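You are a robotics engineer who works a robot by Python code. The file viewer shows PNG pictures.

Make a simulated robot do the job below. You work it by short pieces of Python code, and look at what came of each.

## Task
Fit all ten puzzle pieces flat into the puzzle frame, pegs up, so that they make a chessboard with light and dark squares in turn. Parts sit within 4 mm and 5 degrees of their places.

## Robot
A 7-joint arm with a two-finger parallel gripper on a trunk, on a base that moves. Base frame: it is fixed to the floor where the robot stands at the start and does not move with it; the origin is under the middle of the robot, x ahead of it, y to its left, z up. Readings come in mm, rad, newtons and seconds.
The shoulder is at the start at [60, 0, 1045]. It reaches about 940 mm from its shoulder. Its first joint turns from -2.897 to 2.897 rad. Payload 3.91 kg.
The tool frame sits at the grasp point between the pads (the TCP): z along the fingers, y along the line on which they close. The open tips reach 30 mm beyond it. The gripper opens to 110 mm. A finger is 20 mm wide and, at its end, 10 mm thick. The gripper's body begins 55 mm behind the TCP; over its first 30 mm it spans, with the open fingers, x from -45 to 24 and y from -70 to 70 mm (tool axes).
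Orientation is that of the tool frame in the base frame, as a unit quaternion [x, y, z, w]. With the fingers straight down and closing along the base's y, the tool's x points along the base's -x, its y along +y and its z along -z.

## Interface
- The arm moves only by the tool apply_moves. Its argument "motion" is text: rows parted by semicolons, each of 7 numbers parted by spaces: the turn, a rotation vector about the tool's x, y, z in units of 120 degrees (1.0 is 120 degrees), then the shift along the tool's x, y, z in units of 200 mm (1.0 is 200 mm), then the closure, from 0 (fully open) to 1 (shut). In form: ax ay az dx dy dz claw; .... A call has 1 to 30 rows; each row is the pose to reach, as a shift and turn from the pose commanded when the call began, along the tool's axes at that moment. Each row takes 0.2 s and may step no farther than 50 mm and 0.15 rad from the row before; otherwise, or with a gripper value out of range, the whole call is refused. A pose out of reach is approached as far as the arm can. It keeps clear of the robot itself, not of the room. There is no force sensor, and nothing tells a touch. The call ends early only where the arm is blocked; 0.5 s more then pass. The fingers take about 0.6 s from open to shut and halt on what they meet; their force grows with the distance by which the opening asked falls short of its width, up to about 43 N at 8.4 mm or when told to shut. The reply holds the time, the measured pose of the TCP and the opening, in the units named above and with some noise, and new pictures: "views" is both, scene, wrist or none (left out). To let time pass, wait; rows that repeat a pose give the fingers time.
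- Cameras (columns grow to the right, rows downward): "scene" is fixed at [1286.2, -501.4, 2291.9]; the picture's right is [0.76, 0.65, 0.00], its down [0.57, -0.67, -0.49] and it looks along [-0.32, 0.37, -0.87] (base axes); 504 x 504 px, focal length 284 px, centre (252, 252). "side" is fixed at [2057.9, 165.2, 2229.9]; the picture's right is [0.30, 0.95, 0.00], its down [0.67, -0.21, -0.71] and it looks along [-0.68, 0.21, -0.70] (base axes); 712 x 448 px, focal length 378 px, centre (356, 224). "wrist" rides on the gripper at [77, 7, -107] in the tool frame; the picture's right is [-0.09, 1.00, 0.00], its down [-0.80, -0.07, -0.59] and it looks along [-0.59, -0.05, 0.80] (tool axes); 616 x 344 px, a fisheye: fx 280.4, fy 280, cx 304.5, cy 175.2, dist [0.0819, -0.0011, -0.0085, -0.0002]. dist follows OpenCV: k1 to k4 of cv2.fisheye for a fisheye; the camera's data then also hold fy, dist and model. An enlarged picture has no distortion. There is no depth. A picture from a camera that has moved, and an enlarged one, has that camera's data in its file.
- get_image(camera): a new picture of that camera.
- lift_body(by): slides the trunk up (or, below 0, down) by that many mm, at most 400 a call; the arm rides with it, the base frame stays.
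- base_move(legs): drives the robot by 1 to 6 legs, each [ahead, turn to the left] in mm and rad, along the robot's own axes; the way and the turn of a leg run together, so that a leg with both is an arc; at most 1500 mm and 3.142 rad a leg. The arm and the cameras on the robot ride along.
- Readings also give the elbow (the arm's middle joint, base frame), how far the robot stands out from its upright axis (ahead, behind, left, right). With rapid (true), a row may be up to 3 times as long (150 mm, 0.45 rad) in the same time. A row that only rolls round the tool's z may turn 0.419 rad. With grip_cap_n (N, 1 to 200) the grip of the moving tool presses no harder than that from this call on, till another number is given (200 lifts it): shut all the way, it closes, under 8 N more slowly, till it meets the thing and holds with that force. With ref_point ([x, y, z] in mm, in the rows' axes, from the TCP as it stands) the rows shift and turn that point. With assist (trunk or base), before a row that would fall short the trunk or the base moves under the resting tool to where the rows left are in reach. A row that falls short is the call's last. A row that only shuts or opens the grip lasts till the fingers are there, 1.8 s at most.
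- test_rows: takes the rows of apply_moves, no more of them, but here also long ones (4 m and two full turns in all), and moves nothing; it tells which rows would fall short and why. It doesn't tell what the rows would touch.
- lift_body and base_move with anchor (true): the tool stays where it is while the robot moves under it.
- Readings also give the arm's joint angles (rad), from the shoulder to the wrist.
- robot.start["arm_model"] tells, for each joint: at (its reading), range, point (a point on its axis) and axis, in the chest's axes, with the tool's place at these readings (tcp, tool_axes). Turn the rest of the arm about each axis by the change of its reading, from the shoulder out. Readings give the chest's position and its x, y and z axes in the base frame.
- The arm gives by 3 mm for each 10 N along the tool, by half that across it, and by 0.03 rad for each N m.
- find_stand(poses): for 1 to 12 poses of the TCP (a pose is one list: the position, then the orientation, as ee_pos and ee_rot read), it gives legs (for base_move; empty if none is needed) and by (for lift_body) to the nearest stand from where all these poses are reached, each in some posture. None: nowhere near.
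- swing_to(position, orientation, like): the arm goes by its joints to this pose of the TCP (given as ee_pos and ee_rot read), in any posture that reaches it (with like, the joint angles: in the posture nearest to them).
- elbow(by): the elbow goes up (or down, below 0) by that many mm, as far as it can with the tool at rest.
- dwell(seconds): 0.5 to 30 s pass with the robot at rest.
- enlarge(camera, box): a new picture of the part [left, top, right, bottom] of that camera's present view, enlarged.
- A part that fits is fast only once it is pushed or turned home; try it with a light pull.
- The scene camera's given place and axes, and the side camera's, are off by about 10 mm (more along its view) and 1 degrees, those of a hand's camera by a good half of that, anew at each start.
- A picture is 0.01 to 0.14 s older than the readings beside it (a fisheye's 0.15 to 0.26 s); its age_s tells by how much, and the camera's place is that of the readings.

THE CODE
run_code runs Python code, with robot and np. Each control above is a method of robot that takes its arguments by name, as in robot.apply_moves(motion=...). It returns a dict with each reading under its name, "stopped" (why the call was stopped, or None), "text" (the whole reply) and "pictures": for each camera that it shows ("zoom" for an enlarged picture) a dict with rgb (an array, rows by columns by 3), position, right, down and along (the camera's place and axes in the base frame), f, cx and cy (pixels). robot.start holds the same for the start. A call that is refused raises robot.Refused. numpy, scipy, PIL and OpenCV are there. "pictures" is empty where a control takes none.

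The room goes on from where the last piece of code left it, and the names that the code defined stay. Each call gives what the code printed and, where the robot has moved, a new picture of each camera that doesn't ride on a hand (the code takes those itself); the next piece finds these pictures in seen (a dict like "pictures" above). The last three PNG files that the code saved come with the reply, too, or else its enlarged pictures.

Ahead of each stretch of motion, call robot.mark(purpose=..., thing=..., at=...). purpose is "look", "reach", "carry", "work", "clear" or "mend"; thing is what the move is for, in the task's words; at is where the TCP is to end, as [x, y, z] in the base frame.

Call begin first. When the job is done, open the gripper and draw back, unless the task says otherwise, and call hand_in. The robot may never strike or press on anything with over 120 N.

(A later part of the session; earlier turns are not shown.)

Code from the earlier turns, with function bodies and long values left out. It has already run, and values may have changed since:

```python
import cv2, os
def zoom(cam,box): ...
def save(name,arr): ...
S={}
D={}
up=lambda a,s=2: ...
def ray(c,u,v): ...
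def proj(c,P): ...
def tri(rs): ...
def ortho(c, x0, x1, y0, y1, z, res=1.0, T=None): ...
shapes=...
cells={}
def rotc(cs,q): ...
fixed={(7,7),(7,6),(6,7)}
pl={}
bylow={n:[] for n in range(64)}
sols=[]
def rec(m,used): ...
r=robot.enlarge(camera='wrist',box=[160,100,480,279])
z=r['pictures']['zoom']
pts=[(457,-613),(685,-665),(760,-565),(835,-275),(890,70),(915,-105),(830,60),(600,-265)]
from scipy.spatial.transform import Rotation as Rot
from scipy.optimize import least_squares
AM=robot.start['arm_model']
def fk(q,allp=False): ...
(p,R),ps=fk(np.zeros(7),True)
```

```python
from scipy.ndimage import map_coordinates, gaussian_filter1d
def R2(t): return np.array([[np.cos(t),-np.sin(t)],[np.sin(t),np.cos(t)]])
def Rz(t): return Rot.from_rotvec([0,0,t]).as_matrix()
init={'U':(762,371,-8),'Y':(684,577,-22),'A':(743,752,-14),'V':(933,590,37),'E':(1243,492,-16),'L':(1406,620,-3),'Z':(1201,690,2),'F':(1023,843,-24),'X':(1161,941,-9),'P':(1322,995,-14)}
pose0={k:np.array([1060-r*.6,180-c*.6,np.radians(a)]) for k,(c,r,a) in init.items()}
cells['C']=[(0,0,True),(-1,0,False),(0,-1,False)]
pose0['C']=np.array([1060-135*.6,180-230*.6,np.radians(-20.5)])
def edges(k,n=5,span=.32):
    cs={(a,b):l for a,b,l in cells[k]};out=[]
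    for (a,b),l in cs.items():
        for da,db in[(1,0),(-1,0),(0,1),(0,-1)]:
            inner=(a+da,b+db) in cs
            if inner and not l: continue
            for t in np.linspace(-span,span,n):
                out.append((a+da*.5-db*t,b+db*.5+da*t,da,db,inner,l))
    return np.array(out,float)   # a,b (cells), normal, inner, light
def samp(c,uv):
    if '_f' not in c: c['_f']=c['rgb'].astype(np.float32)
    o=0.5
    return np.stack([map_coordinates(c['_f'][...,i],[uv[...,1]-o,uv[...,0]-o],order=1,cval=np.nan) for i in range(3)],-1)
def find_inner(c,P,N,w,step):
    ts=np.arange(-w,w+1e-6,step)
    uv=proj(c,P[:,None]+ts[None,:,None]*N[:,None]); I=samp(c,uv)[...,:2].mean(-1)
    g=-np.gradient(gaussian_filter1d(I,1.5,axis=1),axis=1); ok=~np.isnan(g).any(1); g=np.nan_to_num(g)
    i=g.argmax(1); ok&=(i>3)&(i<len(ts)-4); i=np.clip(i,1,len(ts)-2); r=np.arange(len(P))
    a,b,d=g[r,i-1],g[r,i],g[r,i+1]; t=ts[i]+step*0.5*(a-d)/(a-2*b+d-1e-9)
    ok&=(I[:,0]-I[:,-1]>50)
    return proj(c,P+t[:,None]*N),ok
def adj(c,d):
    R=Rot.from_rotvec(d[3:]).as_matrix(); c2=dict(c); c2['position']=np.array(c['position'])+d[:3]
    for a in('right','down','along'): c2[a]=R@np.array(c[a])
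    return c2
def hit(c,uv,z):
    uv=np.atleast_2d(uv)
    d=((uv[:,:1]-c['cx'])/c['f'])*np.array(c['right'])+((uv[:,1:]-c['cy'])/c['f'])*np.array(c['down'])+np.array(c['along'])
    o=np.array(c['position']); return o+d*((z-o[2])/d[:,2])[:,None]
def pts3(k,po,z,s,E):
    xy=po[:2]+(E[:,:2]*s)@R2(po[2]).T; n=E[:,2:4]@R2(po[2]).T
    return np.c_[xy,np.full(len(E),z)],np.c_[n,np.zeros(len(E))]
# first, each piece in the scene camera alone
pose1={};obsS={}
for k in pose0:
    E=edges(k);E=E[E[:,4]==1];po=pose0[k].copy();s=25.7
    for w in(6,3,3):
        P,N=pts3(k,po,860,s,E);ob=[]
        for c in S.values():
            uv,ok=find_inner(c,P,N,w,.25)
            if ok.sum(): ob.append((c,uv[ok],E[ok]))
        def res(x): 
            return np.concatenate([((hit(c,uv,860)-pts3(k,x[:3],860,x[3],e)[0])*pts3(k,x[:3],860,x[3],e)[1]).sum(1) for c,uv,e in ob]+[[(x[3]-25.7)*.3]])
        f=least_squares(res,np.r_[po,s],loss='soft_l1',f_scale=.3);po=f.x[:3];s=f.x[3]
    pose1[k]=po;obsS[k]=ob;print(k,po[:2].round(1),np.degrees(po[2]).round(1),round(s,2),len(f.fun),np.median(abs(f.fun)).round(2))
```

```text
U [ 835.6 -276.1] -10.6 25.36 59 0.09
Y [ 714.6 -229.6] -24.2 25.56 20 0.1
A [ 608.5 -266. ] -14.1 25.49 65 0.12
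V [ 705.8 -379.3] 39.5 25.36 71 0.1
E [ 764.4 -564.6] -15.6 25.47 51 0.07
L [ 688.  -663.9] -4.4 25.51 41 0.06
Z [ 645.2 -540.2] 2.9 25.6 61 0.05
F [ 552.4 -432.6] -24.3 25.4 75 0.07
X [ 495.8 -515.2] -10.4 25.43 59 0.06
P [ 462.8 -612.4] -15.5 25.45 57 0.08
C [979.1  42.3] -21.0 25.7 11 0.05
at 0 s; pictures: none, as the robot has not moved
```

```python
W0=z
c0=robot.start['pictures']['wrist']
def hit1(c,u,v,zz):
    o,d=ray(c,u,v);return o+d*(zz-o[2])/d[2]
n=np.array([np.cos(np.radians(-15.1)),np.sin(np.radians(-15.1)),0])
for zz in(835,845,855):
    print(zz,[ (hit1(c0,u/2,v/2,zz).round(0),(hit1(c0,u/2,v/2,zz)@n).round(0)) for u,v in[(281,324),(1088,435)]])
# shelf, foot
print([ (hit1(W0,u/2,v/2,0)@n).round(0) for u,v in[(270,165),(1035,302)]])
print('X cross',tri([ray(W0,222/2,727/2),ray(S['a'],348/2,394/2)]),tri([ray(W0,222/2,727/2),ray(D['a'],696/2,201/2)]))
def drive(legs):
    x=y=h=0;tr=[]
    for L,T in legs:
        for i in range(50):
            h+=T/100;x+=L/50*np.cos(h);y+=L/50*np.sin(h);h+=T/100;tr.append((x,y,h))
    return np.array(tr)
for legs in([[70,-.72],[165,.457]],[[50,-.7],[182,.437]],[[40,-.68],[185,.417]]):
    tr=drive(legs);m=[max((np.array([x,y])+R2(h)@np.array([250,s*258]))@n[:2] for s in(1,-1)) for x,y,h in tr]
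    print(legs,tr[-1].round(2),'n',(tr[-1,:2]@n[:2]).round(),'t',(tr[-1,:2]@[.26,.9655]).round(),'max front',round(max(m)),round(m[-1]))
```

```text
835 [(array([ 315., -655.,  835.]), np.float64(474.0)), (array([586., 338., 835.]), np.float64(477.0))]
845 [(array([ 309., -646.,  845.]), np.float64(467.0)), (array([573., 324., 845.]), np.float64(469.0))]
855 [(array([ 303., -638.,  855.]), np.float64(459.0)), (array([561., 309., 855.]), np.float64(461.0))]
[np.float64(505.0), np.float64(503.0)]
X cross (array([ 493.18037601, -535.88860395,  842.14972765]), [np.float64(6.951259680323609), np.float64(6.951259680323681)]) (array([ 499.62625924, -552.54953182,  837.62576912]), [np.float64(5.9154720827540865), np.float64(5.91547208275391)])
[[70, -0.72], [165, 0.457]] [ 208.31 -101.33   -0.26] n 228.0 t -44.0 max front 478 478
[[50, -0.7], [182, 0.437]] [ 206.04 -100.41   -0.26] n 225.0 t -43.0 max front 475 475
[[40, -0.68], [185, 0.417]] [200.61 -96.51  -0.26] n 219.0 t -41.0 max front 469 469
at 0 s; pictures: none, as the robot has not moved
```

```python
f=least_squares(lambda x:drive([[50,x[0]],[x[1],-.263-x[0]]])[-1,:2]-[188.6,-115],[-.7,180]);legs=[[50,round(f.x[0],3)],[round(f.x[1],1),round(-.263-f.x[0],3)]]
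tr=drive(legs);print(legs,max(max((np.array([x,y])+R2(h)@np.array([250,s*235]))@n[:2] for s in(1,-1)) for x,y,h in tr))
legs=[[float(a),float(b)] for a,b in legs]
robot.mark(purpose='reach',thing='puzzle pieces on the tray',at=[238,-440,1167])
r=robot.base_move(legs=legs);print(r['text'])
last=r
w=robot.get_image(camera='wrist')['pictures']['wrist'];print({a:b for a,b in w.items() if a!='rgb'});save('w.png',up(w['rgb']))
```

```text
[[50, np.float64(-0.89)], [np.float64(175.7), np.float64(0.627)]] 462.14272537382794
clock: 4.8
ee_pos: [261.8, -431.3, 1166.3]
ee_rot: [0.103, 0.995, 0.0, 0.0]
grip_width: 110.2
joint angles: [0.426, -0.293, -0.723, 2.033, -0.197, 1.335, -1.079]
elbow: [171.4, -97.2, 1413.6]
trunk travel left (down, up): [-490.0, 120.0]
robot x, y, heading: [191.1, -109.6, -0.204]
stands out: [256.0, 250.0, 258.0, 370.0]
chest position: [193.7, -110.9, 1045.5]
chest axes: [[0.9784, -0.2069, 0.0001], [0.2069, 0.9784, 0.0], [-0.0001, 0.0, 1.0]]
{'position': array([ 187.1, -409.4, 1273.7]), 'right': array([ 0.2945,  0.9556, -0.0014]), 'down': array([ 0.7677, -0.2357,  0.5958]), 'along': array([ 0.569 , -0.1765, -0.8032]), 'f': 280.4, 'cx': 304.5, 'cy': 175.2, 'fy': 280.0, 'dist': array([ 0.0819, -0.0011, -0.0085, -0.0002]), 'model': 'fisheye', 'age_s': 0.234}
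at 5 s; pictures: scene, side, w.png
```

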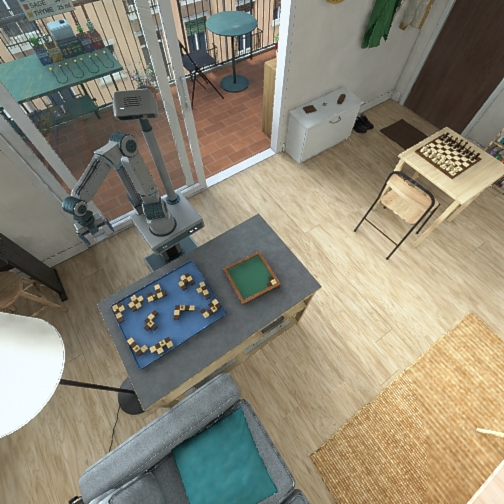

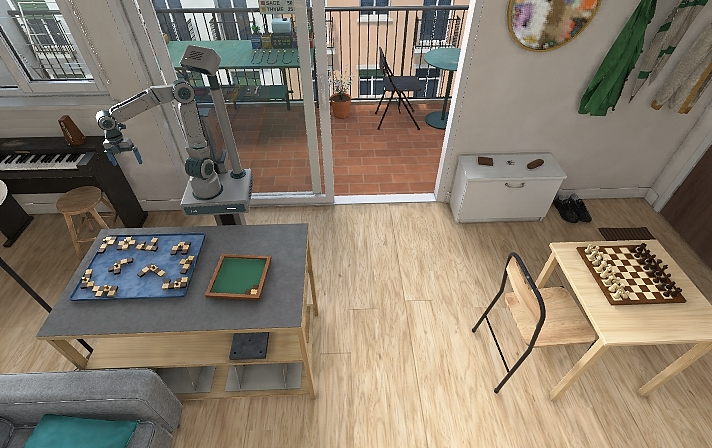

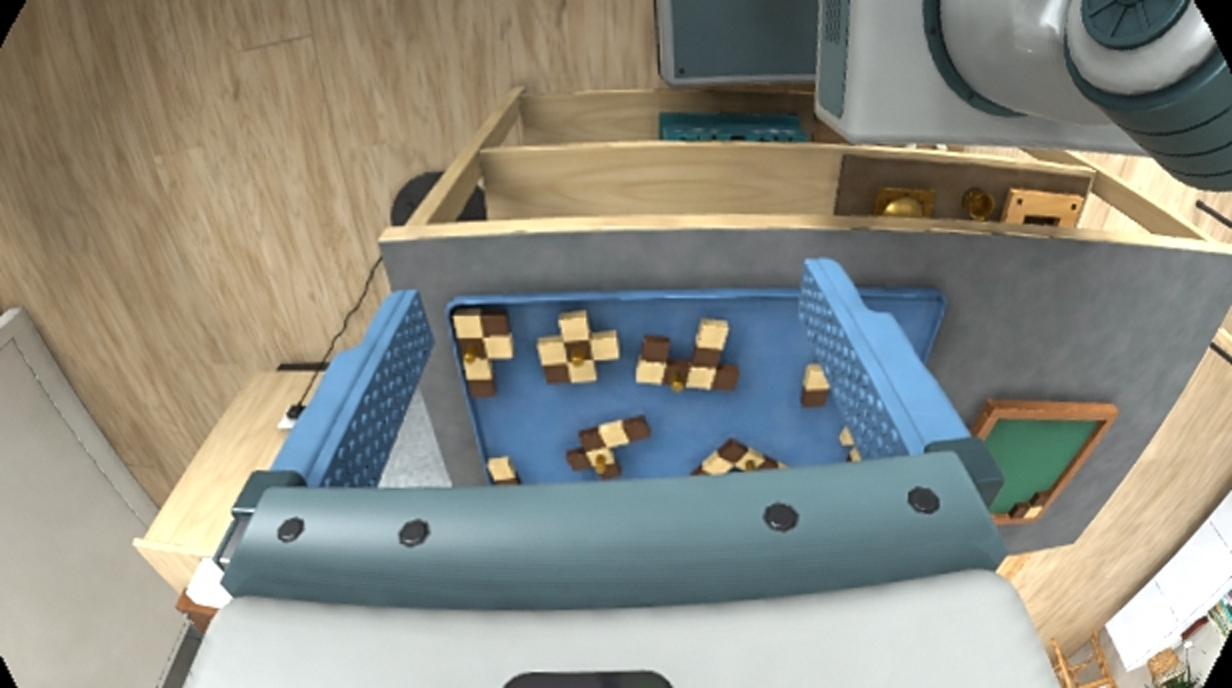

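```python
def wz(box):
    r=robot.enlarge(camera='wrist',box=[int(round(b)) for b in box]);return r['pictures']['zoom']
W1=[wz([215,135,325,245]),wz([310,135,420,245]),wz([470,180,570,280])]
for c in W1: print({a:b for a,b in c.items() if a!='rgb'},c['rgb'].shape)
save('w.png',np.hstack([c['rgb'] for c in W1]))
```

```text
{'position': array([ 187.1, -409.4, 1273.7]), 'right': array([ 0.2945,  0.9556, -0.0014]), 'down': array([ 0.7677, -0.2357,  0.5958]), 'along': array([ 0.569 , -0.1765, -0.8032]), 'f': 1508.5, 'cx': 503.0, 'cy': 223.6, 'age_s': 0.234} (616, 616, 3)
{'position': array([ 187.1, -409.4, 1273.7]), 'right': array([ 0.2945,  0.9556, -0.0014]), 'down': array([ 0.7677, -0.2357,  0.5958]), 'along': array([ 0.569 , -0.1765, -0.8032]), 'f': 1473.1, 'cx': -29.1, 'cy': 223.9, 'age_s': 0.234} (616, 616, 3)
{'position': array([ 187.1, -409.4, 1273.7]), 'right': array([ 0.2945,  0.9556, -0.0014]), 'down': array([ 0.7677, -0.2357,  0.5958]), 'along': array([ 0.569 , -0.1765, -0.8032]), 'f': 927.9, 'cx': -601.2, 'cy': 58.5, 'age_s': 0.234} (616, 616, 3)
at 5 s; pictures: w.png
```

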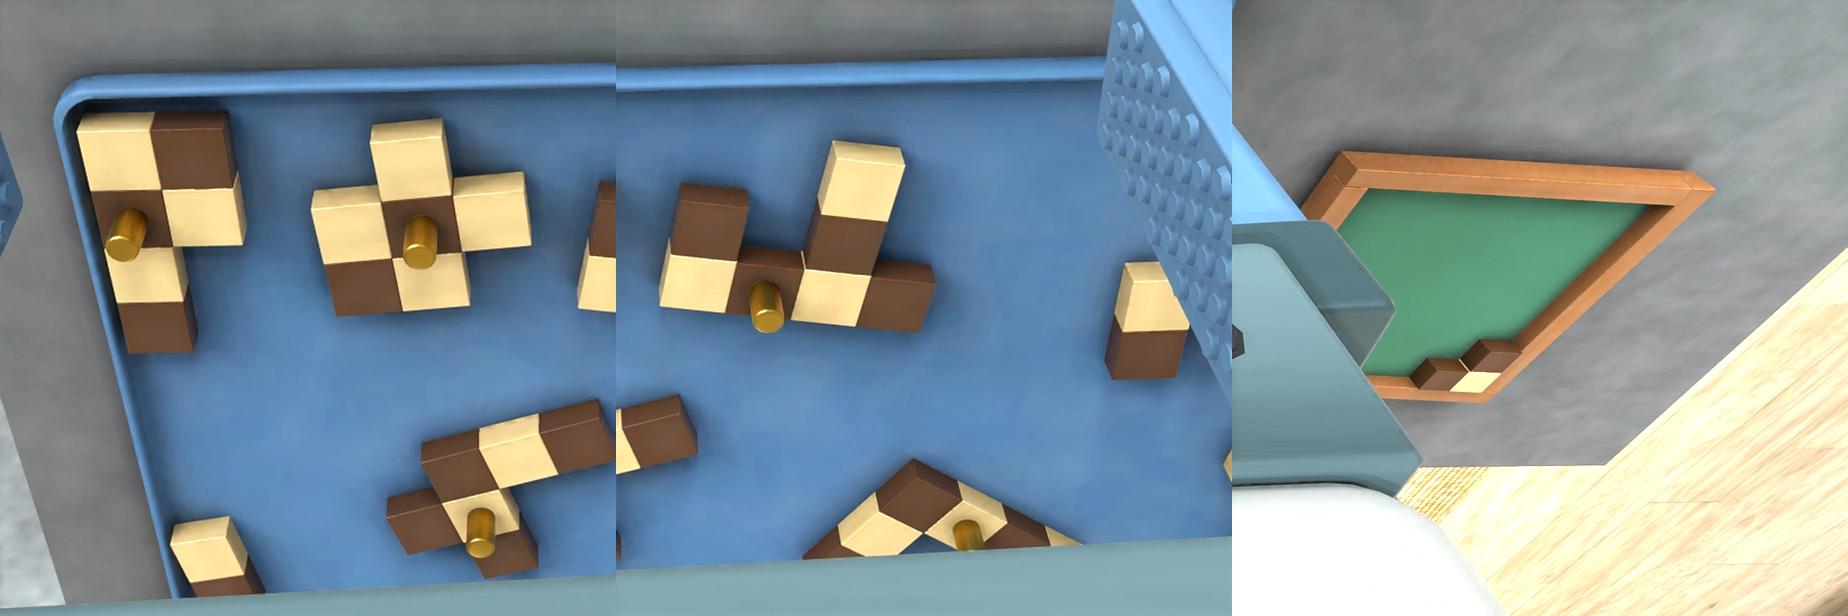

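```python
def adjW(c,d,e=None):
    A=np.stack([c['right'],c['down'],c['along']],1); U_,_,Vt=np.linalg.svd(A);A=U_@Vt
    c2=dict(c);p=np.array(c['position'])+A@d[:3];A=A@Rot.from_rotvec(d[3:]).as_matrix()
    if e is not None: p=p+e[:3];A=Rot.from_rotvec(e[3:]).as_matrix()@A
    c2['position']=p;c2['right'],c2['down'],c2['along']=A.T;return c2
keys=list(pose1)
views=[('S',c) for c in S.values()]+[('D',c) for c in D.values()]+[(0,W0)]+[(1,c) for c in W1]
ptobs=[('P',(-.5,.5),1,W1[0],(162,189)),('P',(-.5,.5),'S',S['a'],(74.5,216)),('P',(-.5,.5),'D',D['a'],(266,73.5)),
('X',(.5,-.5),1,W1[0],(394,257)),('X',(.5,-.5),'S',S['a'],(174,197)),('X',(.5,-.5),'D',D['a'],(348,100.5)),('X',(.5,-.5),0,W0,(111,363.5)),
('Z',(-.5,.5),1,W1[0],(501,486)),('Z',(-.5,.5),'S',S['a'],(268.5,288.5)),('Z',(-.5,.5),'D',D['a'],(332.5,214.5)),
('V',(-.5,-.5),1,W1[1],(307,532)),('V',(-.5,-.5),'S',S['b'],(177.5,323.5)),('V',(-.5,-.5),'D',D['b'],(298.5,243.5)),
('C',(-.5,-.5),1,W1[2],(237,371)),('C',(-.5,-.5),'S',S['f'],(362,277.5)),('C',(-.5,-.5),'D',D['f'],(428,307.5)),
('U',(-.5,.5),'S',S['b'],(388.5,296.5)),('U',(-.5,.5),'D',D['b'],(482.5,323))]
class M: pass
def unpack(x,nw):
    m=M();m.dS,m.dD,m.dW=x[:6],x[6:12],x[12:18];m.zT,m.zC,m.s=x[18:21]
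    m.po={k:x[21+3*i:24+3*i] for i,k in enumerate(keys)};m.e=x[54:54+6*nw].reshape(-1,6);return m
def camof(m,t,c): return adj(c,m.dS) if t=='S' else adj(c,m.dD) if t=='D' else adjW(c,m.dW,m.e[t])
def prior(m): 
    sg=np.r_[[10]*3,[.012]*3]
    return np.r_[m.dS/sg,m.dD/sg,m.dW/(sg*.5),(m.e/np.r_[[.7]*3,[.002]*3]).ravel(),(m.zT-m.zC)/4]
zof=lambda m,k:m.zC if k=='C' else m.zT
x=np.r_[np.zeros(18),845,845,25.7,np.concatenate([pose1[k] for k in keys]),np.zeros(12)]
def resA(x):
    m=unpack(x,2);r=[prior(m)]
    for k,ab,t,c,uv in ptobs:
        P=np.r_[m.po[k][:2]+R2(m.po[k][2])@np.array(ab)*m.s,zof(m,k)];r.append((proj(camof(m,t,c),P)-uv)/1.5)
    for k in keys:
        for c,uv,e in obsS[k]:
            P,N=pts3(k,m.po[k],zof(m,k),m.s,e);r.append(((hit(camof(m,'S',c),uv,zof(m,k))-P)*N).sum(1)/.5)
    return np.concatenate(r)
f=least_squares(resA,x,x_scale='jac');x=f.x;m=unpack(x,2)
np.set_printoptions(suppress=True,linewidth=160,precision=4)
print(m.dS,m.dD,m.dW,m.zT,m.zC,m.s,m.e,sep='\n')
def collect(m,views,w):
    ob=[]
    for t,c in views:
        cc=camof(m,t,c)
        for k in keys:
            E=edges(k);E=E[E[:,4]==1];P,N=pts3(k,m.po[k],zof(m,k),m.s,E);uv,ok=find_inner(cc,P,N,w,.15)
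            if ok.sum()>2: ob.append((t,c,k,uv[ok],E[ok]))
    return ob
def resB(x,ob,nw):
    m=unpack(x,nw);r=[prior(m)];cache={}
    for t,c,k,uv,e in ob:
        if id(c) not in cache: cache[id(c)]=camof(m,t,c)
        P,N=pts3(k,m.po[k],zof(m,k),m.s,e);d=((hit(cache[id(c)],uv,zof(m,k))-P)*N).sum(1)/(.3 if t in('S','D',0) else .2)
        r.append(np.sign(d)*np.sqrt(np.log1p(d*d)))
    return np.concatenate(r)
for w in(3,2):
    ob=collect(m,views,w);f=least_squares(resB,x,args=(ob,2),x_scale='jac',max_nfev=40);x=f.x;m=unpack(x,2)
    print(len(f.fun),np.median(abs(f.fun)),m.dS,m.dD,m.dW,m.zT,m.zC,m.s,m.e,sep='\n')
print(np.sqrt(np.diag(np.linalg.inv(f.jac.T@f.jac)))[12:24])
for k in keys: print(k,m.po[k][:2].round(1),np.degrees(m.po[k][2]).round(1))
```

```text
[-1.9375 -8.1018  8.1912 -0.0048 -0.0094  0.0026]
[-4.7437 -1.937  -3.574   0.0048 -0.0032 -0.002 ]
[ 3.023  -0.7662  0.8552 -0.0016 -0.0023 -0.0046]
833.3984287954794
838.7830746006418
25.920435750820868
[[-0.029  -0.0855  0.0205 -0.0003  0.     -0.0004]
 [ 0.0617  0.1347 -0.0431 -0.0002 -0.0001  0.0006]]
1274
0.3987212298246286
[  1.4408 -12.9056   7.7712  -0.002   -0.0058   0.0011]
[-13.77     0.3928 -12.3427   0.0004  -0.002   -0.0016]
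[ 3.0086  0.8331 -1.0764 -0.0043 -0.002  -0.0014]
838.489225842494
844.7309707825906
25.85030482365896
[[ 0.0386 -0.215   0.2017  0.0004 -0.0019 -0.0023]
 [ 0.0252  0.2742 -0.1755 -0.0004  0.0016  0.0022]]
1277
0.41429909371781665
[  2.035  -14.4826   6.6945  -0.0005  -0.0047   0.0005]
[-14.2709  -0.288  -11.7014   0.001   -0.002   -0.0021]
[ 4.1511  0.3378 -1.5944 -0.0048 -0.0031 -0.0026]
839.1584850404734
845.1768087167009
25.835987431487347
[[-0.0261 -0.2515  0.2629 -0.001  -0.0016 -0.0015]
 [ 0.0895  0.3217 -0.2344  0.0007  0.001   0.0015]]
[4.0685 4.517  4.06   0.0018 0.0025 0.003  5.2461 5.2312 0.1086 4.0964 4.0287 0.0039]
U [ 836.5 -287.7] -10.6
Y [ 713.5 -240.7] -24.3
A [ 605.9 -277.6] -14.0
V [ 704.7 -392.8] 39.4
E [ 764.3 -581.3] -15.6
L [ 686.7 -682.2] -4.4
Z [ 643.3 -556.4] 2.7
F [ 549.  -447.1] -24.4
X [ 491.6 -531. ] -10.4
P [ 458.2 -629.9] -15.3
C [983.5  34.4] -20.8
at 5 s; pictures: none, as the robot has not moved
```

```python
R0=np.diag([-1.,1,-1])
def Rt(psi): return Rz(psi)@R0
def camR(c):
    U_,_,Vt=np.linalg.svd(np.stack([c['right'],c['down'],c['along']],1));return U_@Vt
MR=R0.T@Rz(-0.0001)@camR(c0)         # nominal camera axes in the tool frame
Mp=np.array([77.4,7.0,-107.0])
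def toolof(c):
    R=camR(c)@MR.T;return np.array(c['position'])-R@Mp,R
def yawof(R): A=R@R0.T;return np.arctan2(A[1,0]-A[0,1],A[0,0]+A[1,1])
p_,R_=toolof(W1[0]);print(MR,p_,Rot.from_matrix(R_@R0.T).as_rotvec())
cmd={'p':p_.copy(),'psi':yawof(R_),'g':110.,'tilt':np.zeros(3)}
def Rc(psi,tilt): return Rot.from_rotvec(tilt).as_matrix()@Rt(psi)
def rows_txt(rows):
    Rb=Rc(cmd['psi'],cmd['tilt']);out=[]
    for p,psi,g,tl in rows:
        rv=Rot.from_matrix(Rb.T@Rc(psi,tl)).as_rotvec();d=Rb.T@(p-cmd['p'])
        out.append(' '.join(f'{v:.6f}' for v in np.r_[rv/np.radians(120),d/200,np.clip(1-g/110,0,1)]))
    return '; '.join(out)
log=[]
def run(rows,**kw):
    global last
    r=robot.apply_moves(motion=rows_txt(rows),views='wrist',**kw);last=r
    p,psi,g,tl=rows[-1];cmd.update(p=np.array(p,float),psi=psi,g=g,tilt=np.array(tl,float))
    c=r['pictures']['wrist'];pt,Rr=toolof(c);er=Rot.from_matrix(Rr@Rc(psi,tl).T).as_rotvec()
    log.append((dict(cmd),r))
    print('t',r['clock'],'rows',len(rows),'stopped',r['stopped'],'ee',r['ee_pos'],'cam-cmd',(pt-p).round(2),'rot',er.round(4),'grip',r['grip_width'],'q',r['joint angles'],'chest z',r['chest position'][2])
    if r['stopped']: print(r['text'])
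    return r
def ss(t,a,b):
    u=np.clip((t-a)/max(b-a,1e-9),0,1);return u*u*(3-2*u)
def trap(t,a,b,r=.3):
    u=np.clip((t-a)/max(b-a,1e-9),0,1);v=1/(1-r)
    f=lambda w:v*r*(w/r/2-np.sin(np.pi*w/r)/(2*np.pi))
    return f(u) if u<r else 1-f(1-u) if u>1-r else v*(u-r/2)
def maxstep(rows):
    P=np.array([cmd['p']]+[r[0] for r in rows]);Y=np.array([cmd['psi']]+[r[1] for r in rows])
    return np.linalg.norm(np.diff(P,axis=0),axis=1).max(),abs(np.diff(Y)).max()
def arc(p1,psi1,g1,zt=None,nu=4,nd=4,lead=2.3,trail=1.5,gwin=None,tilt=None):
    """up to zt, across (turning and opening on the way), down to p1"""
    p0,psi0,g0,t0=cmd['p'],cmd['psi'],cmd['g'],cmd['tilt'];p1=np.array(p1,float);t1=t0 if tilt is None else np.array(tilt)
    for n in range(4,31):
        rows=[]
        for t in range(1,n+1):
            if zt is None: s=trap(t,0,n);zz=p0[2]+(p1[2]-p0[2])*s
            else: s=trap(t,lead,n-trail);zz=p0[2]+(zt-p0[2])*ss(t,0,nu)+(p1[2]-zt)*ss(t,n-nd,n)
            rows.append((np.r_[p0[:2]+(p1[:2]-p0[:2])*s,zz],psi0+(psi1-psi0)*s,g0+(g1-g0)*s,t0+(t1-t0)*s))
        a,b=maxstep(rows)
        if a<=48 and b<=.145 and (zt is None or n>=nu+nd): return rows
    raise Exception('too long')
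def line(p1,n,psi1=None,g1=None,tilt=None):
    p0,psi0,g0,t0=cmd['p'],cmd['psi'],cmd['g'],cmd['tilt'];psi1=psi0 if psi1 is None else psi1;g1=g0 if g1 is None else g1;t1=t0 if tilt is None else np.array(tilt)
    return [(p0+(np.array(p1)-p0)*ss(t,0,n),psi0+(psi1-psi0)*ss(t,0,n),g0+(g1-g0)*ss(t,0,n),t0+(t1-t0)*ss(t,0,n)) for t in range(1,n+1)]
tgt=np.r_[m.po['E'][:2],839+30+65]
rows=arc(tgt,np.radians(-60),40);print(len(rows),robot.test_rows(motion=rows_txt(rows))['text'])
robot.mark(purpose='reach',thing='puzzle piece (E shape)',at=[float(v) for v in np.r_[m.po['E'][:2],873]])
r=run(rows);save('w.png',up(r['pictures']['wrist']['rgb']))
```

```text
[[-0.0877 -0.8003 -0.5932]
 [ 0.9961 -0.0706 -0.0521]
 [-0.0002 -0.5954  0.8034]] [ 261.3082 -432.6404 1166.7337] [-0.0017 -0.0001 -0.2111]
18 every row is in reach
t 8.7 rows 18 stopped None ee [767.9, -578.6, 933.0] cam-cmd [ 1.02  3.24 -0.97] rot [-0.0012  0.0019  0.0026] grip 41.1 q [0.326, 1.054, -0.476, 0.878, 0.428, 1.285, 0.136] chest z 1045.5
at 9 s; pictures: scene, side, w.png
```

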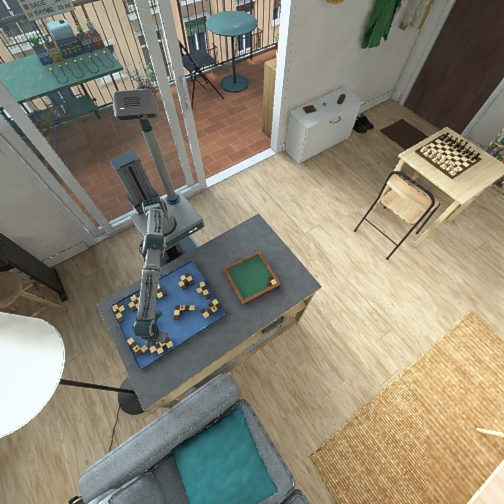

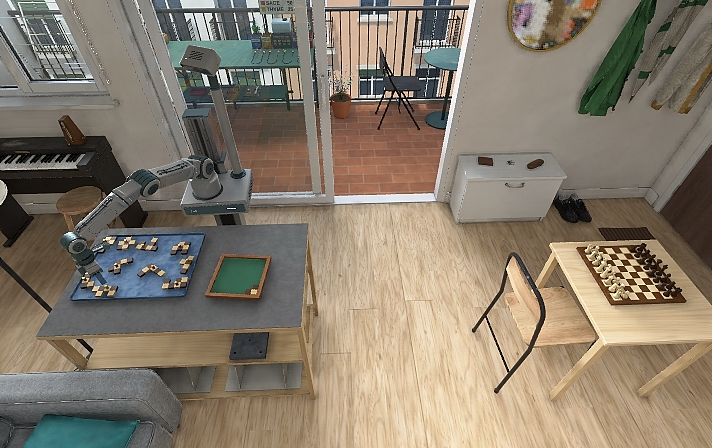

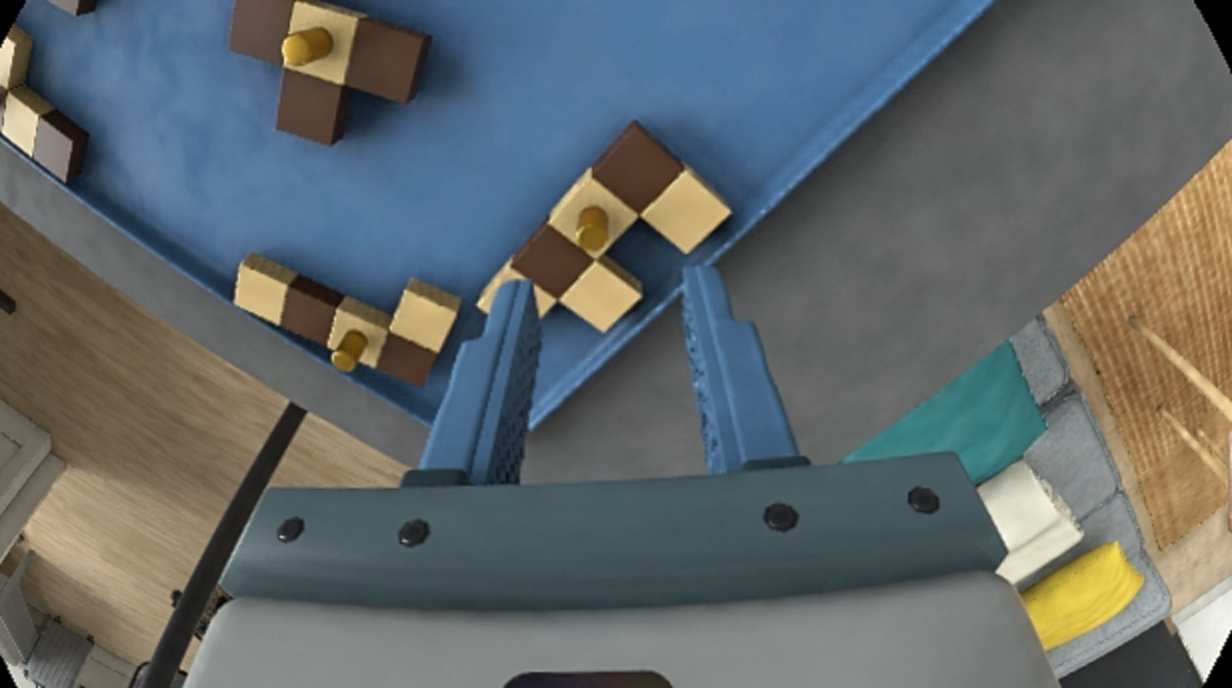

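```python
W2=[wz([235,45,375,185]),wz([105,0,225,100]),wz([110,105,240,205]),wz([0,0,70,100]),wz([225,120,385,250])]
print(W2[0]['position'],r['pictures']['wrist']['position'])
save('w.png',up(W2[0]['rgb']));save('w2.png',up(W2[4]['rgb']));save('w3.png',np.hstack([c['rgb'] for c in W2[1:4]]))
```

```text
[ 732.7 -507.5 1040. ] [ 732.7 -507.5 1040. ]
at 9 s; pictures: w.png, w2.png, w3.png
```

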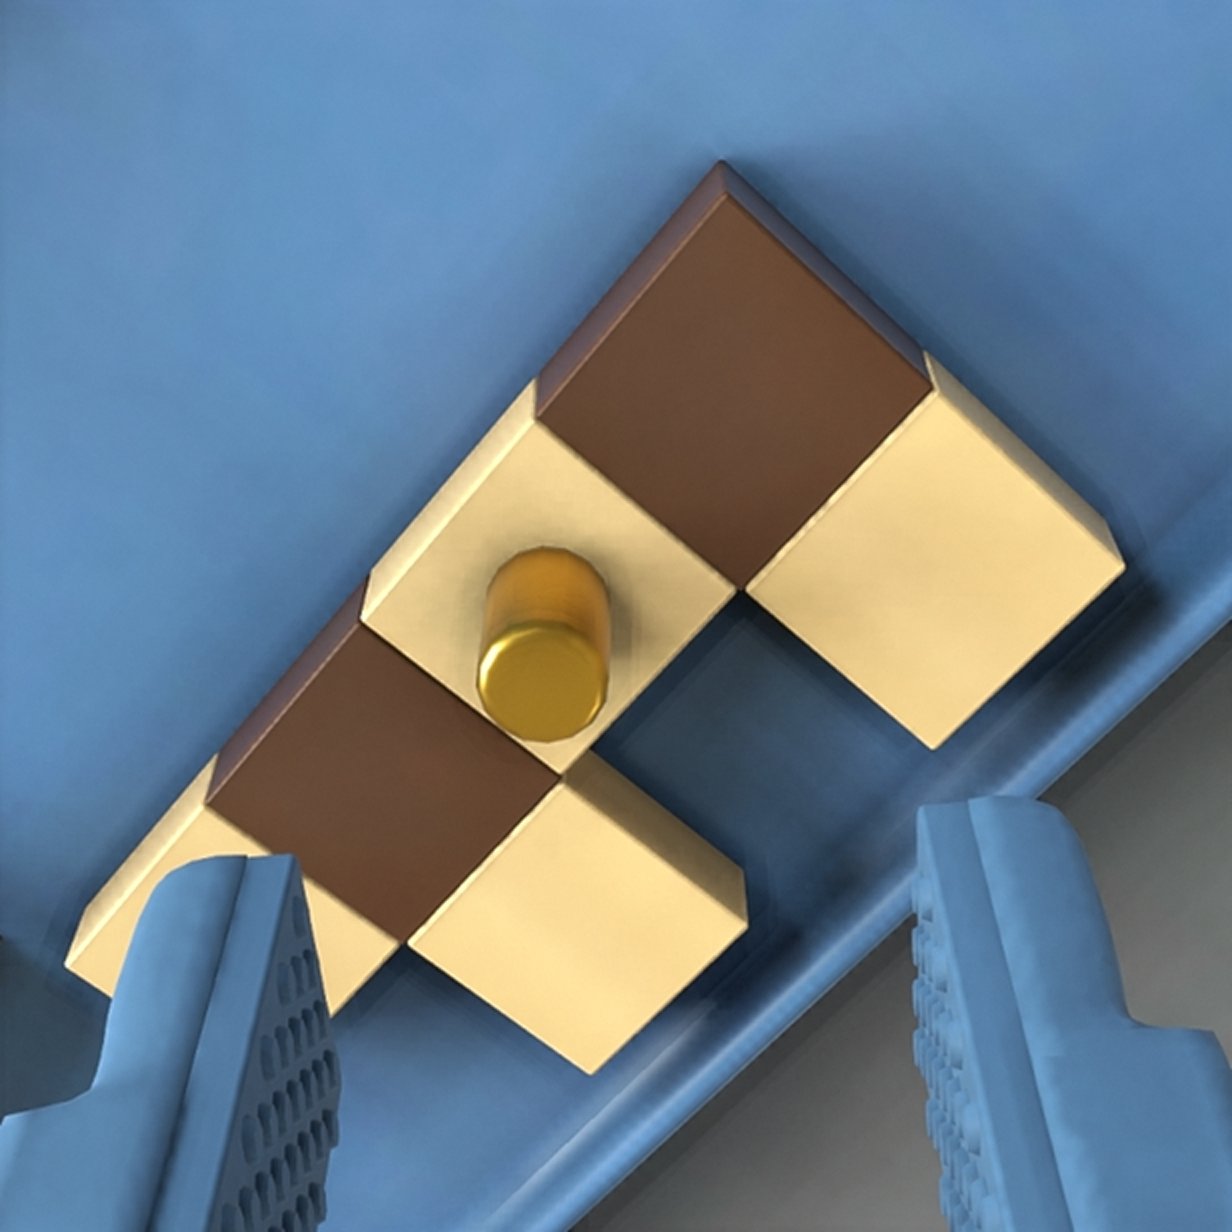

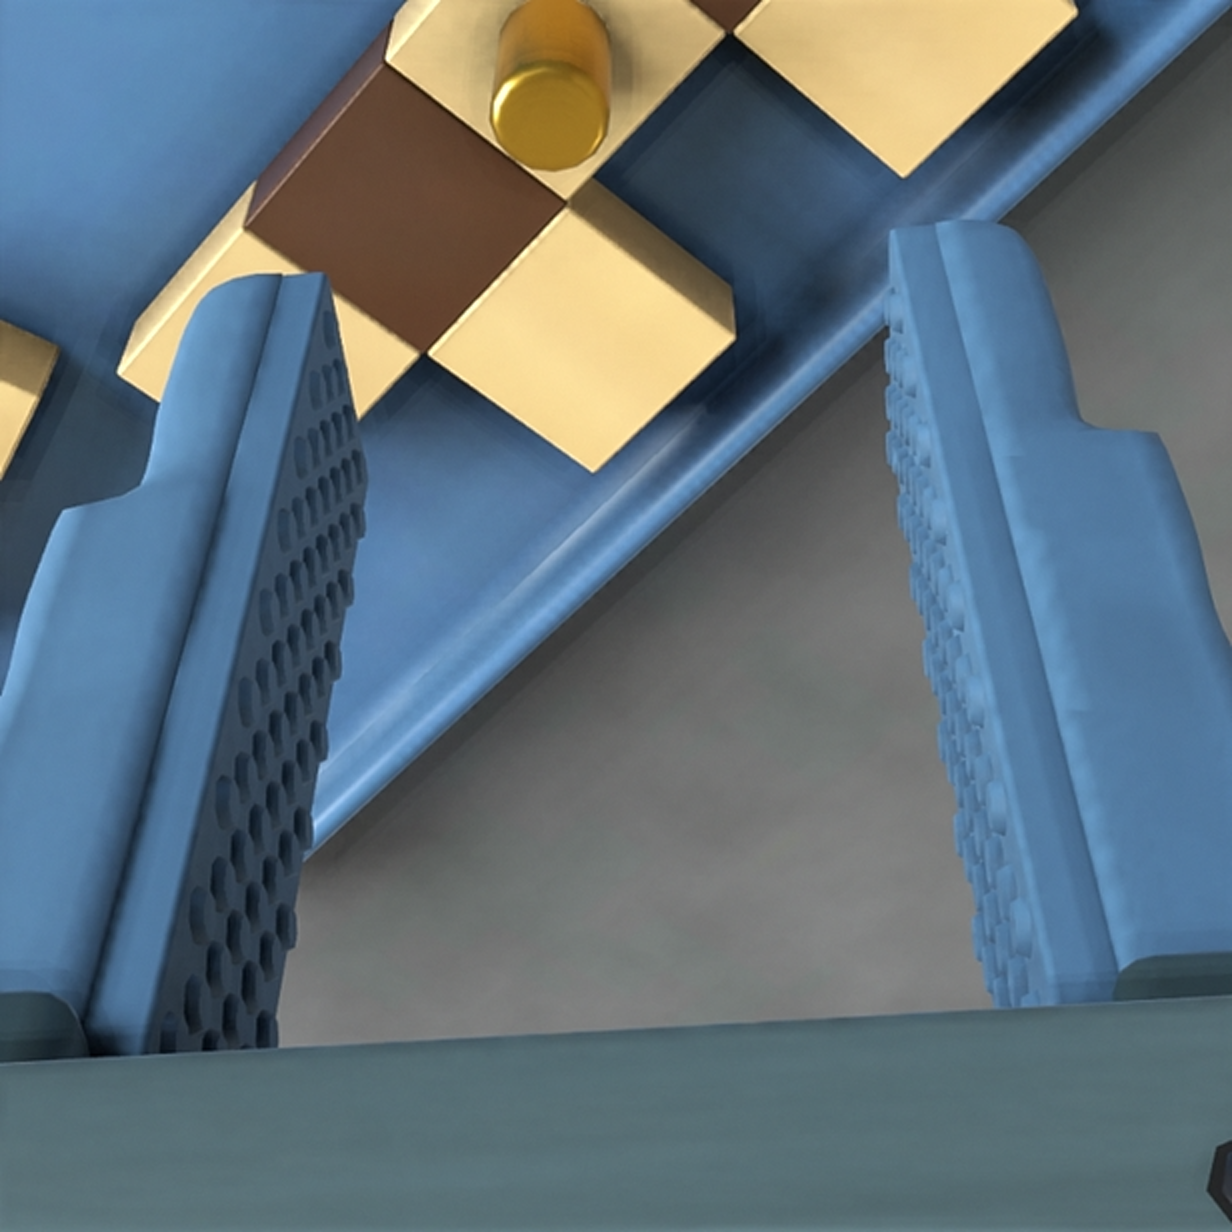

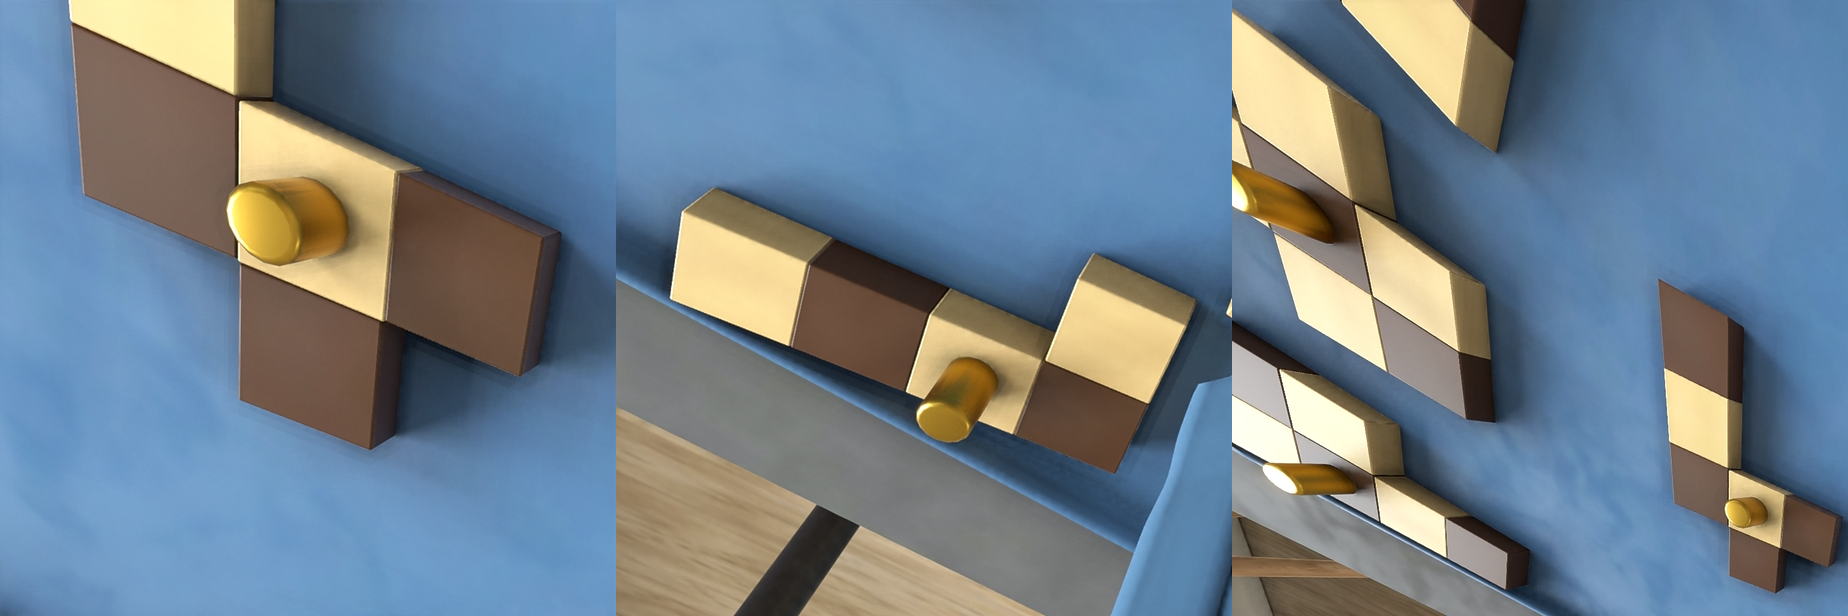

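```python
def overlay(c,items,name=None,s_=2):
    im=up(c['rgb'],s_).copy()
    for P,col in items:
        uv=proj(c,P)*s_-.5
        for u,v in uv:
            if abs(u)<5000 and abs(v)<5000: cv2.circle(im,(int(round(u*16)),int(round(v*16))),24,col,-1,cv2.LINE_AA,4)
    if name: save(name,im)
    return im
def prior(m): 
    sg=np.r_[[10]*3,[.012]*3]
    return np.r_[m.dS/sg,m.dD/sg,m.dW/(sg*.5),(m.e/np.r_[1.3,1.3,.7,.0015,.0015,.003]).ravel(),(m.zT-m.zC)/6]
views+=[(2,c) for c in W2[:4]]
x=np.r_[x,np.zeros(6)]
# finger tips: (picture, left, right, opening)
fing=[(W0,(105,226),(444.5,199),110.2,10),(W0,(121,270.5),(436.5,250),110.2,-10),(W2[0],(146.5,427.5),(459,404),41,10)]
for c,l,r_,o,xx in fing:
    pt,Rr=toolof(c);m=unpack(x,3);cc=adjW(c,m.dW)
    for uv in(l,r_):
        oo,d=ray(cc,*uv);oo=Rr.T@(oo-pt);d=Rr.T@d;print(o,(oo+d*(30-oo[2])/d[2]).round(2),end=' ')
    print()
m=unpack(x,3)
P,N=pts3('E',m.po['E'],m.zT,m.s,edges('E'))
_=overlay(camof(m,2,W2[0]),[(P,(255,0,0))],'w.png')
```

```text
110.2 [  1.27 -52.69  30.  ] 110.2 [ 1.75 60.02 30.  ] 
110.2 [-17.35 -52.45  30.  ] 110.2 [-18.04  59.8   30.  ] 
41 [  1.48 -18.04  30.  ] 41 [ 1.46 24.88 30.  ]
at 9 s; pictures: w.png
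```

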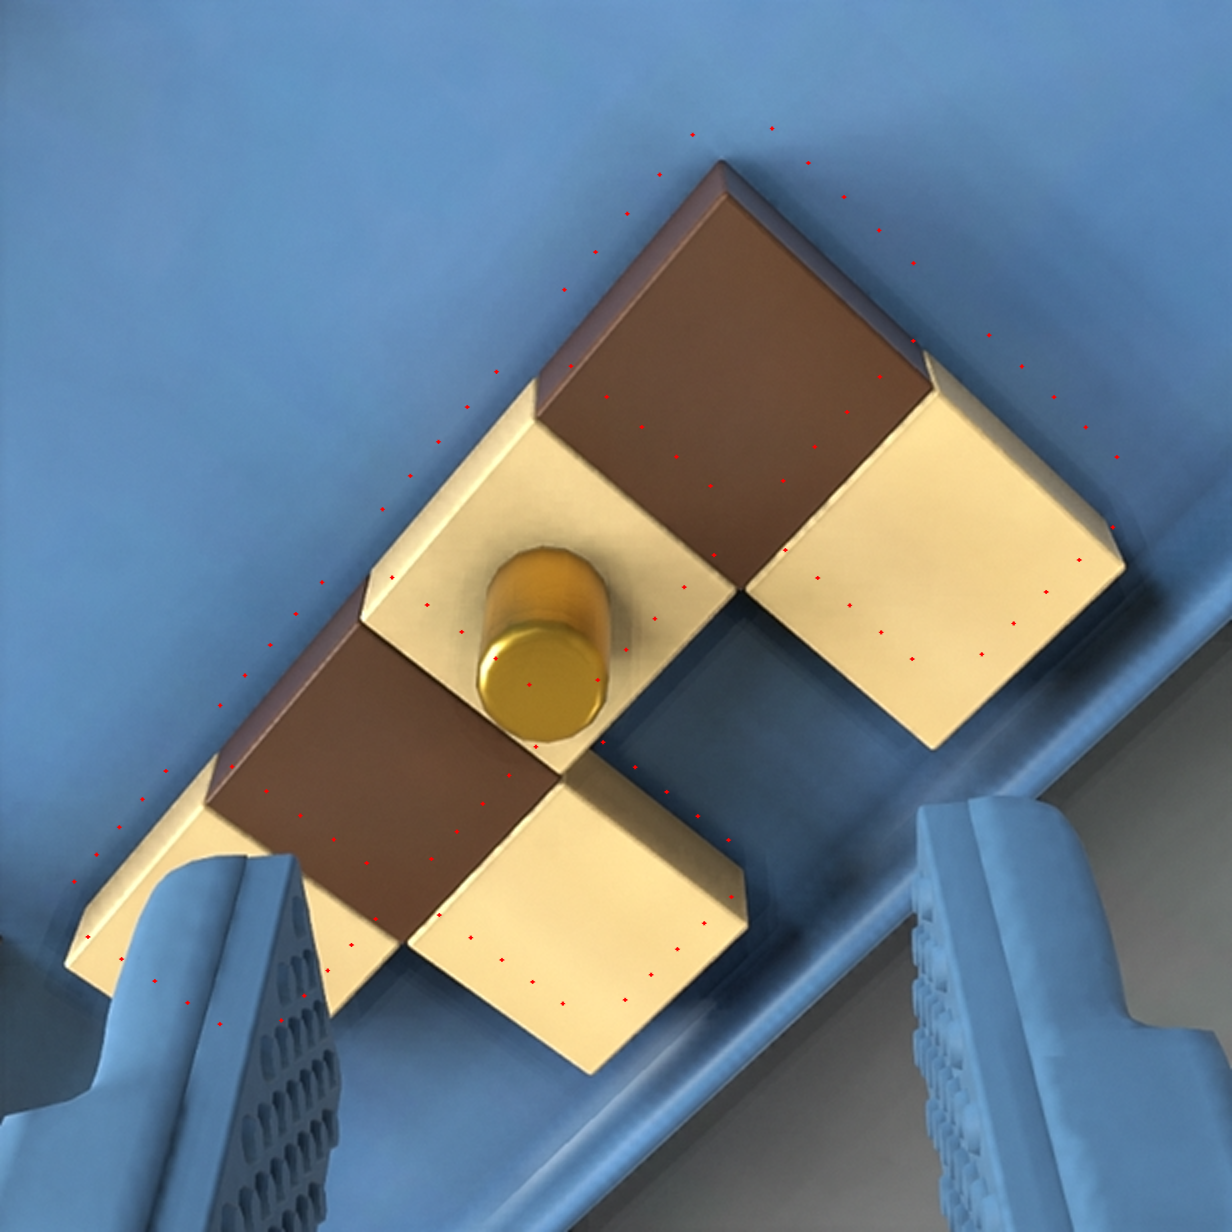

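```python
camT={'position':Mp,'right':MR[:,0],'down':MR[:,1],'along':MR[:,2]}
def fres(m):
    r=[]
    for c,l,r_,o,xx in fing:
        cc=adjW({**c,**camT},m.dW)
        for uv,sg in((l,-1),(r_,1)):
            oo,d=ray(cc,*uv);P=oo+d*(30-oo[2])/d[2];r+=[(P[0]-xx*.97)/.4,(P[1]-sg*(o/2+.8))/.4]
    return np.array(r)
ptobs2=ptobs+[('E',(.5,.5),2,W2[0],(371,295)),('E',(.5,-.5),2,W2[0],(281,387)),('E',(.5,-1.5),2,W2[0],(202,471)),('Z',(-.5,.5),2,W2[1],(238,98)),('Z',(.5,-.5),2,W2[1],(386,321)),('L',(.5,.5),2,W2[2],(431,360))]
def resA(x):
    m=unpack(x,3);r=[prior(m),fres(m)]
    for k,ab,t,c,uv in ptobs2:
        P=np.r_[m.po[k][:2]+R2(m.po[k][2])@np.array(ab)*m.s,zof(m,k)];r.append((proj(camof(m,t,c),P)-uv)/1.5)
    for k in keys:
        for c,uv,e in obsS[k]:
            P,N=pts3(k,m.po[k],zof(m,k),m.s,e);r.append(((hit(camof(m,'S',c),uv,zof(m,k))-P)*N).sum(1)/.5)
    return np.concatenate(r)
f=least_squares(resA,x,x_scale='jac',loss='soft_l1');x=f.x;m=unpack(x,3);print(f.fun[:100].round(1))
for w in(2.5,1.5):
    ob=collect(m,views,w);f=least_squares(lambda x:np.r_[fres(unpack(x,3)),resB(x,ob,3)],x,x_scale='jac',max_nfev=40);x=f.x;m=unpack(x,3)
print(len(f.fun),np.median(abs(f.fun)),m.dS,m.dD,m.dW,m.zT,m.zC,m.s,m.e,fres(m),sep='\n')
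print(np.sqrt(np.diag(np.linalg.inv(f.jac.T@f.jac)))[12:24])
for k in keys: print(k,m.po[k][:2].round(1),np.degrees(m.po[k][2]).round(1))
P,N=pts3('E',m.po['E'],m.zT,m.s,edges('E'))
_=overlay(camof(m,2,W2[0]),[(P,(255,0,0))],'w.png')
```

```text
[-0.2 -1.4  1.4 -0.1 -0.6  0.1 -0.4 -0.2 -0.1  0.4 -0.1 -0.2 -0.1 -1.2 -1.  -0.6 -0.3 -0.7 -0.   0.1 -0.   0.1  0.1  0.1  0.2  0.1  0.1 -0.1 -0.2  0.2 -0.1
 -0.1 -0.1 -0.   0.1  0.2 -1.  -1.1 -0.1  0.6  0.4  1.2  0.6 -0.  -0.  -0.4 -0.5 -0.3 -0.4  1.  -0.3 -0.6  0.5  0.5  0.1 -0.7  0.  -0.6  0.5 -0.1 -0.1  0.1
 -0.1 -0.6  0.8  0.1  0.1 -0.4 -0.3  0.5  0.  -0.4  0.4 -0.4  0.3 -0.1 -0.3  0.4 -0.2 -0.3 -0.2 -0.6 -0.2  0.7  0.1 -0.1 -0.6  0.8  0.1  0.2  0.1  0.3 -0.
 -0.6  1.  -0.9 -0.5  0.4  0.3  0.4]
1456
0.41753249466286335
[  1.4373 -16.4334  12.1329  -0.0007  -0.0044   0.0006]
[-10.5131   1.9299  -6.6805   0.0009  -0.0019  -0.002 ]
[-0.1989 -5.6868 -5.2261 -0.0028 -0.0026 -0.0038]
835.6392576716864
841.7081790761042
25.989874743239074
[[ 0.5006 -0.6206  0.0533 -0.0002 -0.0008 -0.0024]
 [ 0.0766  0.9037 -0.2087  0.0005 -0.0008  0.0002]
 [-0.4097 -0.047   0.1332  0.0008  0.0012  0.0032]]
[-1.0642 -0.1287  0.5199  0.4673  1.2207  0.5588 -0.1023 -0.0553 -0.418  -0.5158 -0.331  -0.3572]
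[0.289  0.2199 0.5419 0.001  0.0015 0.0017 0.9305 0.9429 0.0521 1.2971 1.1837 0.0025]
U [ 832.5 -288.4] -10.6
Y [ 708.8 -241.1] -24.3
A [ 600.5 -278.3] -14.0
V [ 699.9 -394.2] 39.5
E [ 760.  -583.9] -15.5
L [ 681.8 -685.4] -4.4
Z [ 638.1 -558.8] 2.7
F [ 543.3 -448.9] -24.4
X [ 485.5 -533.3] -10.4
P [ 451.9 -632.8] -15.3
C [980.4  35.7] -20.3
at 9 s; pictures: w.png
```

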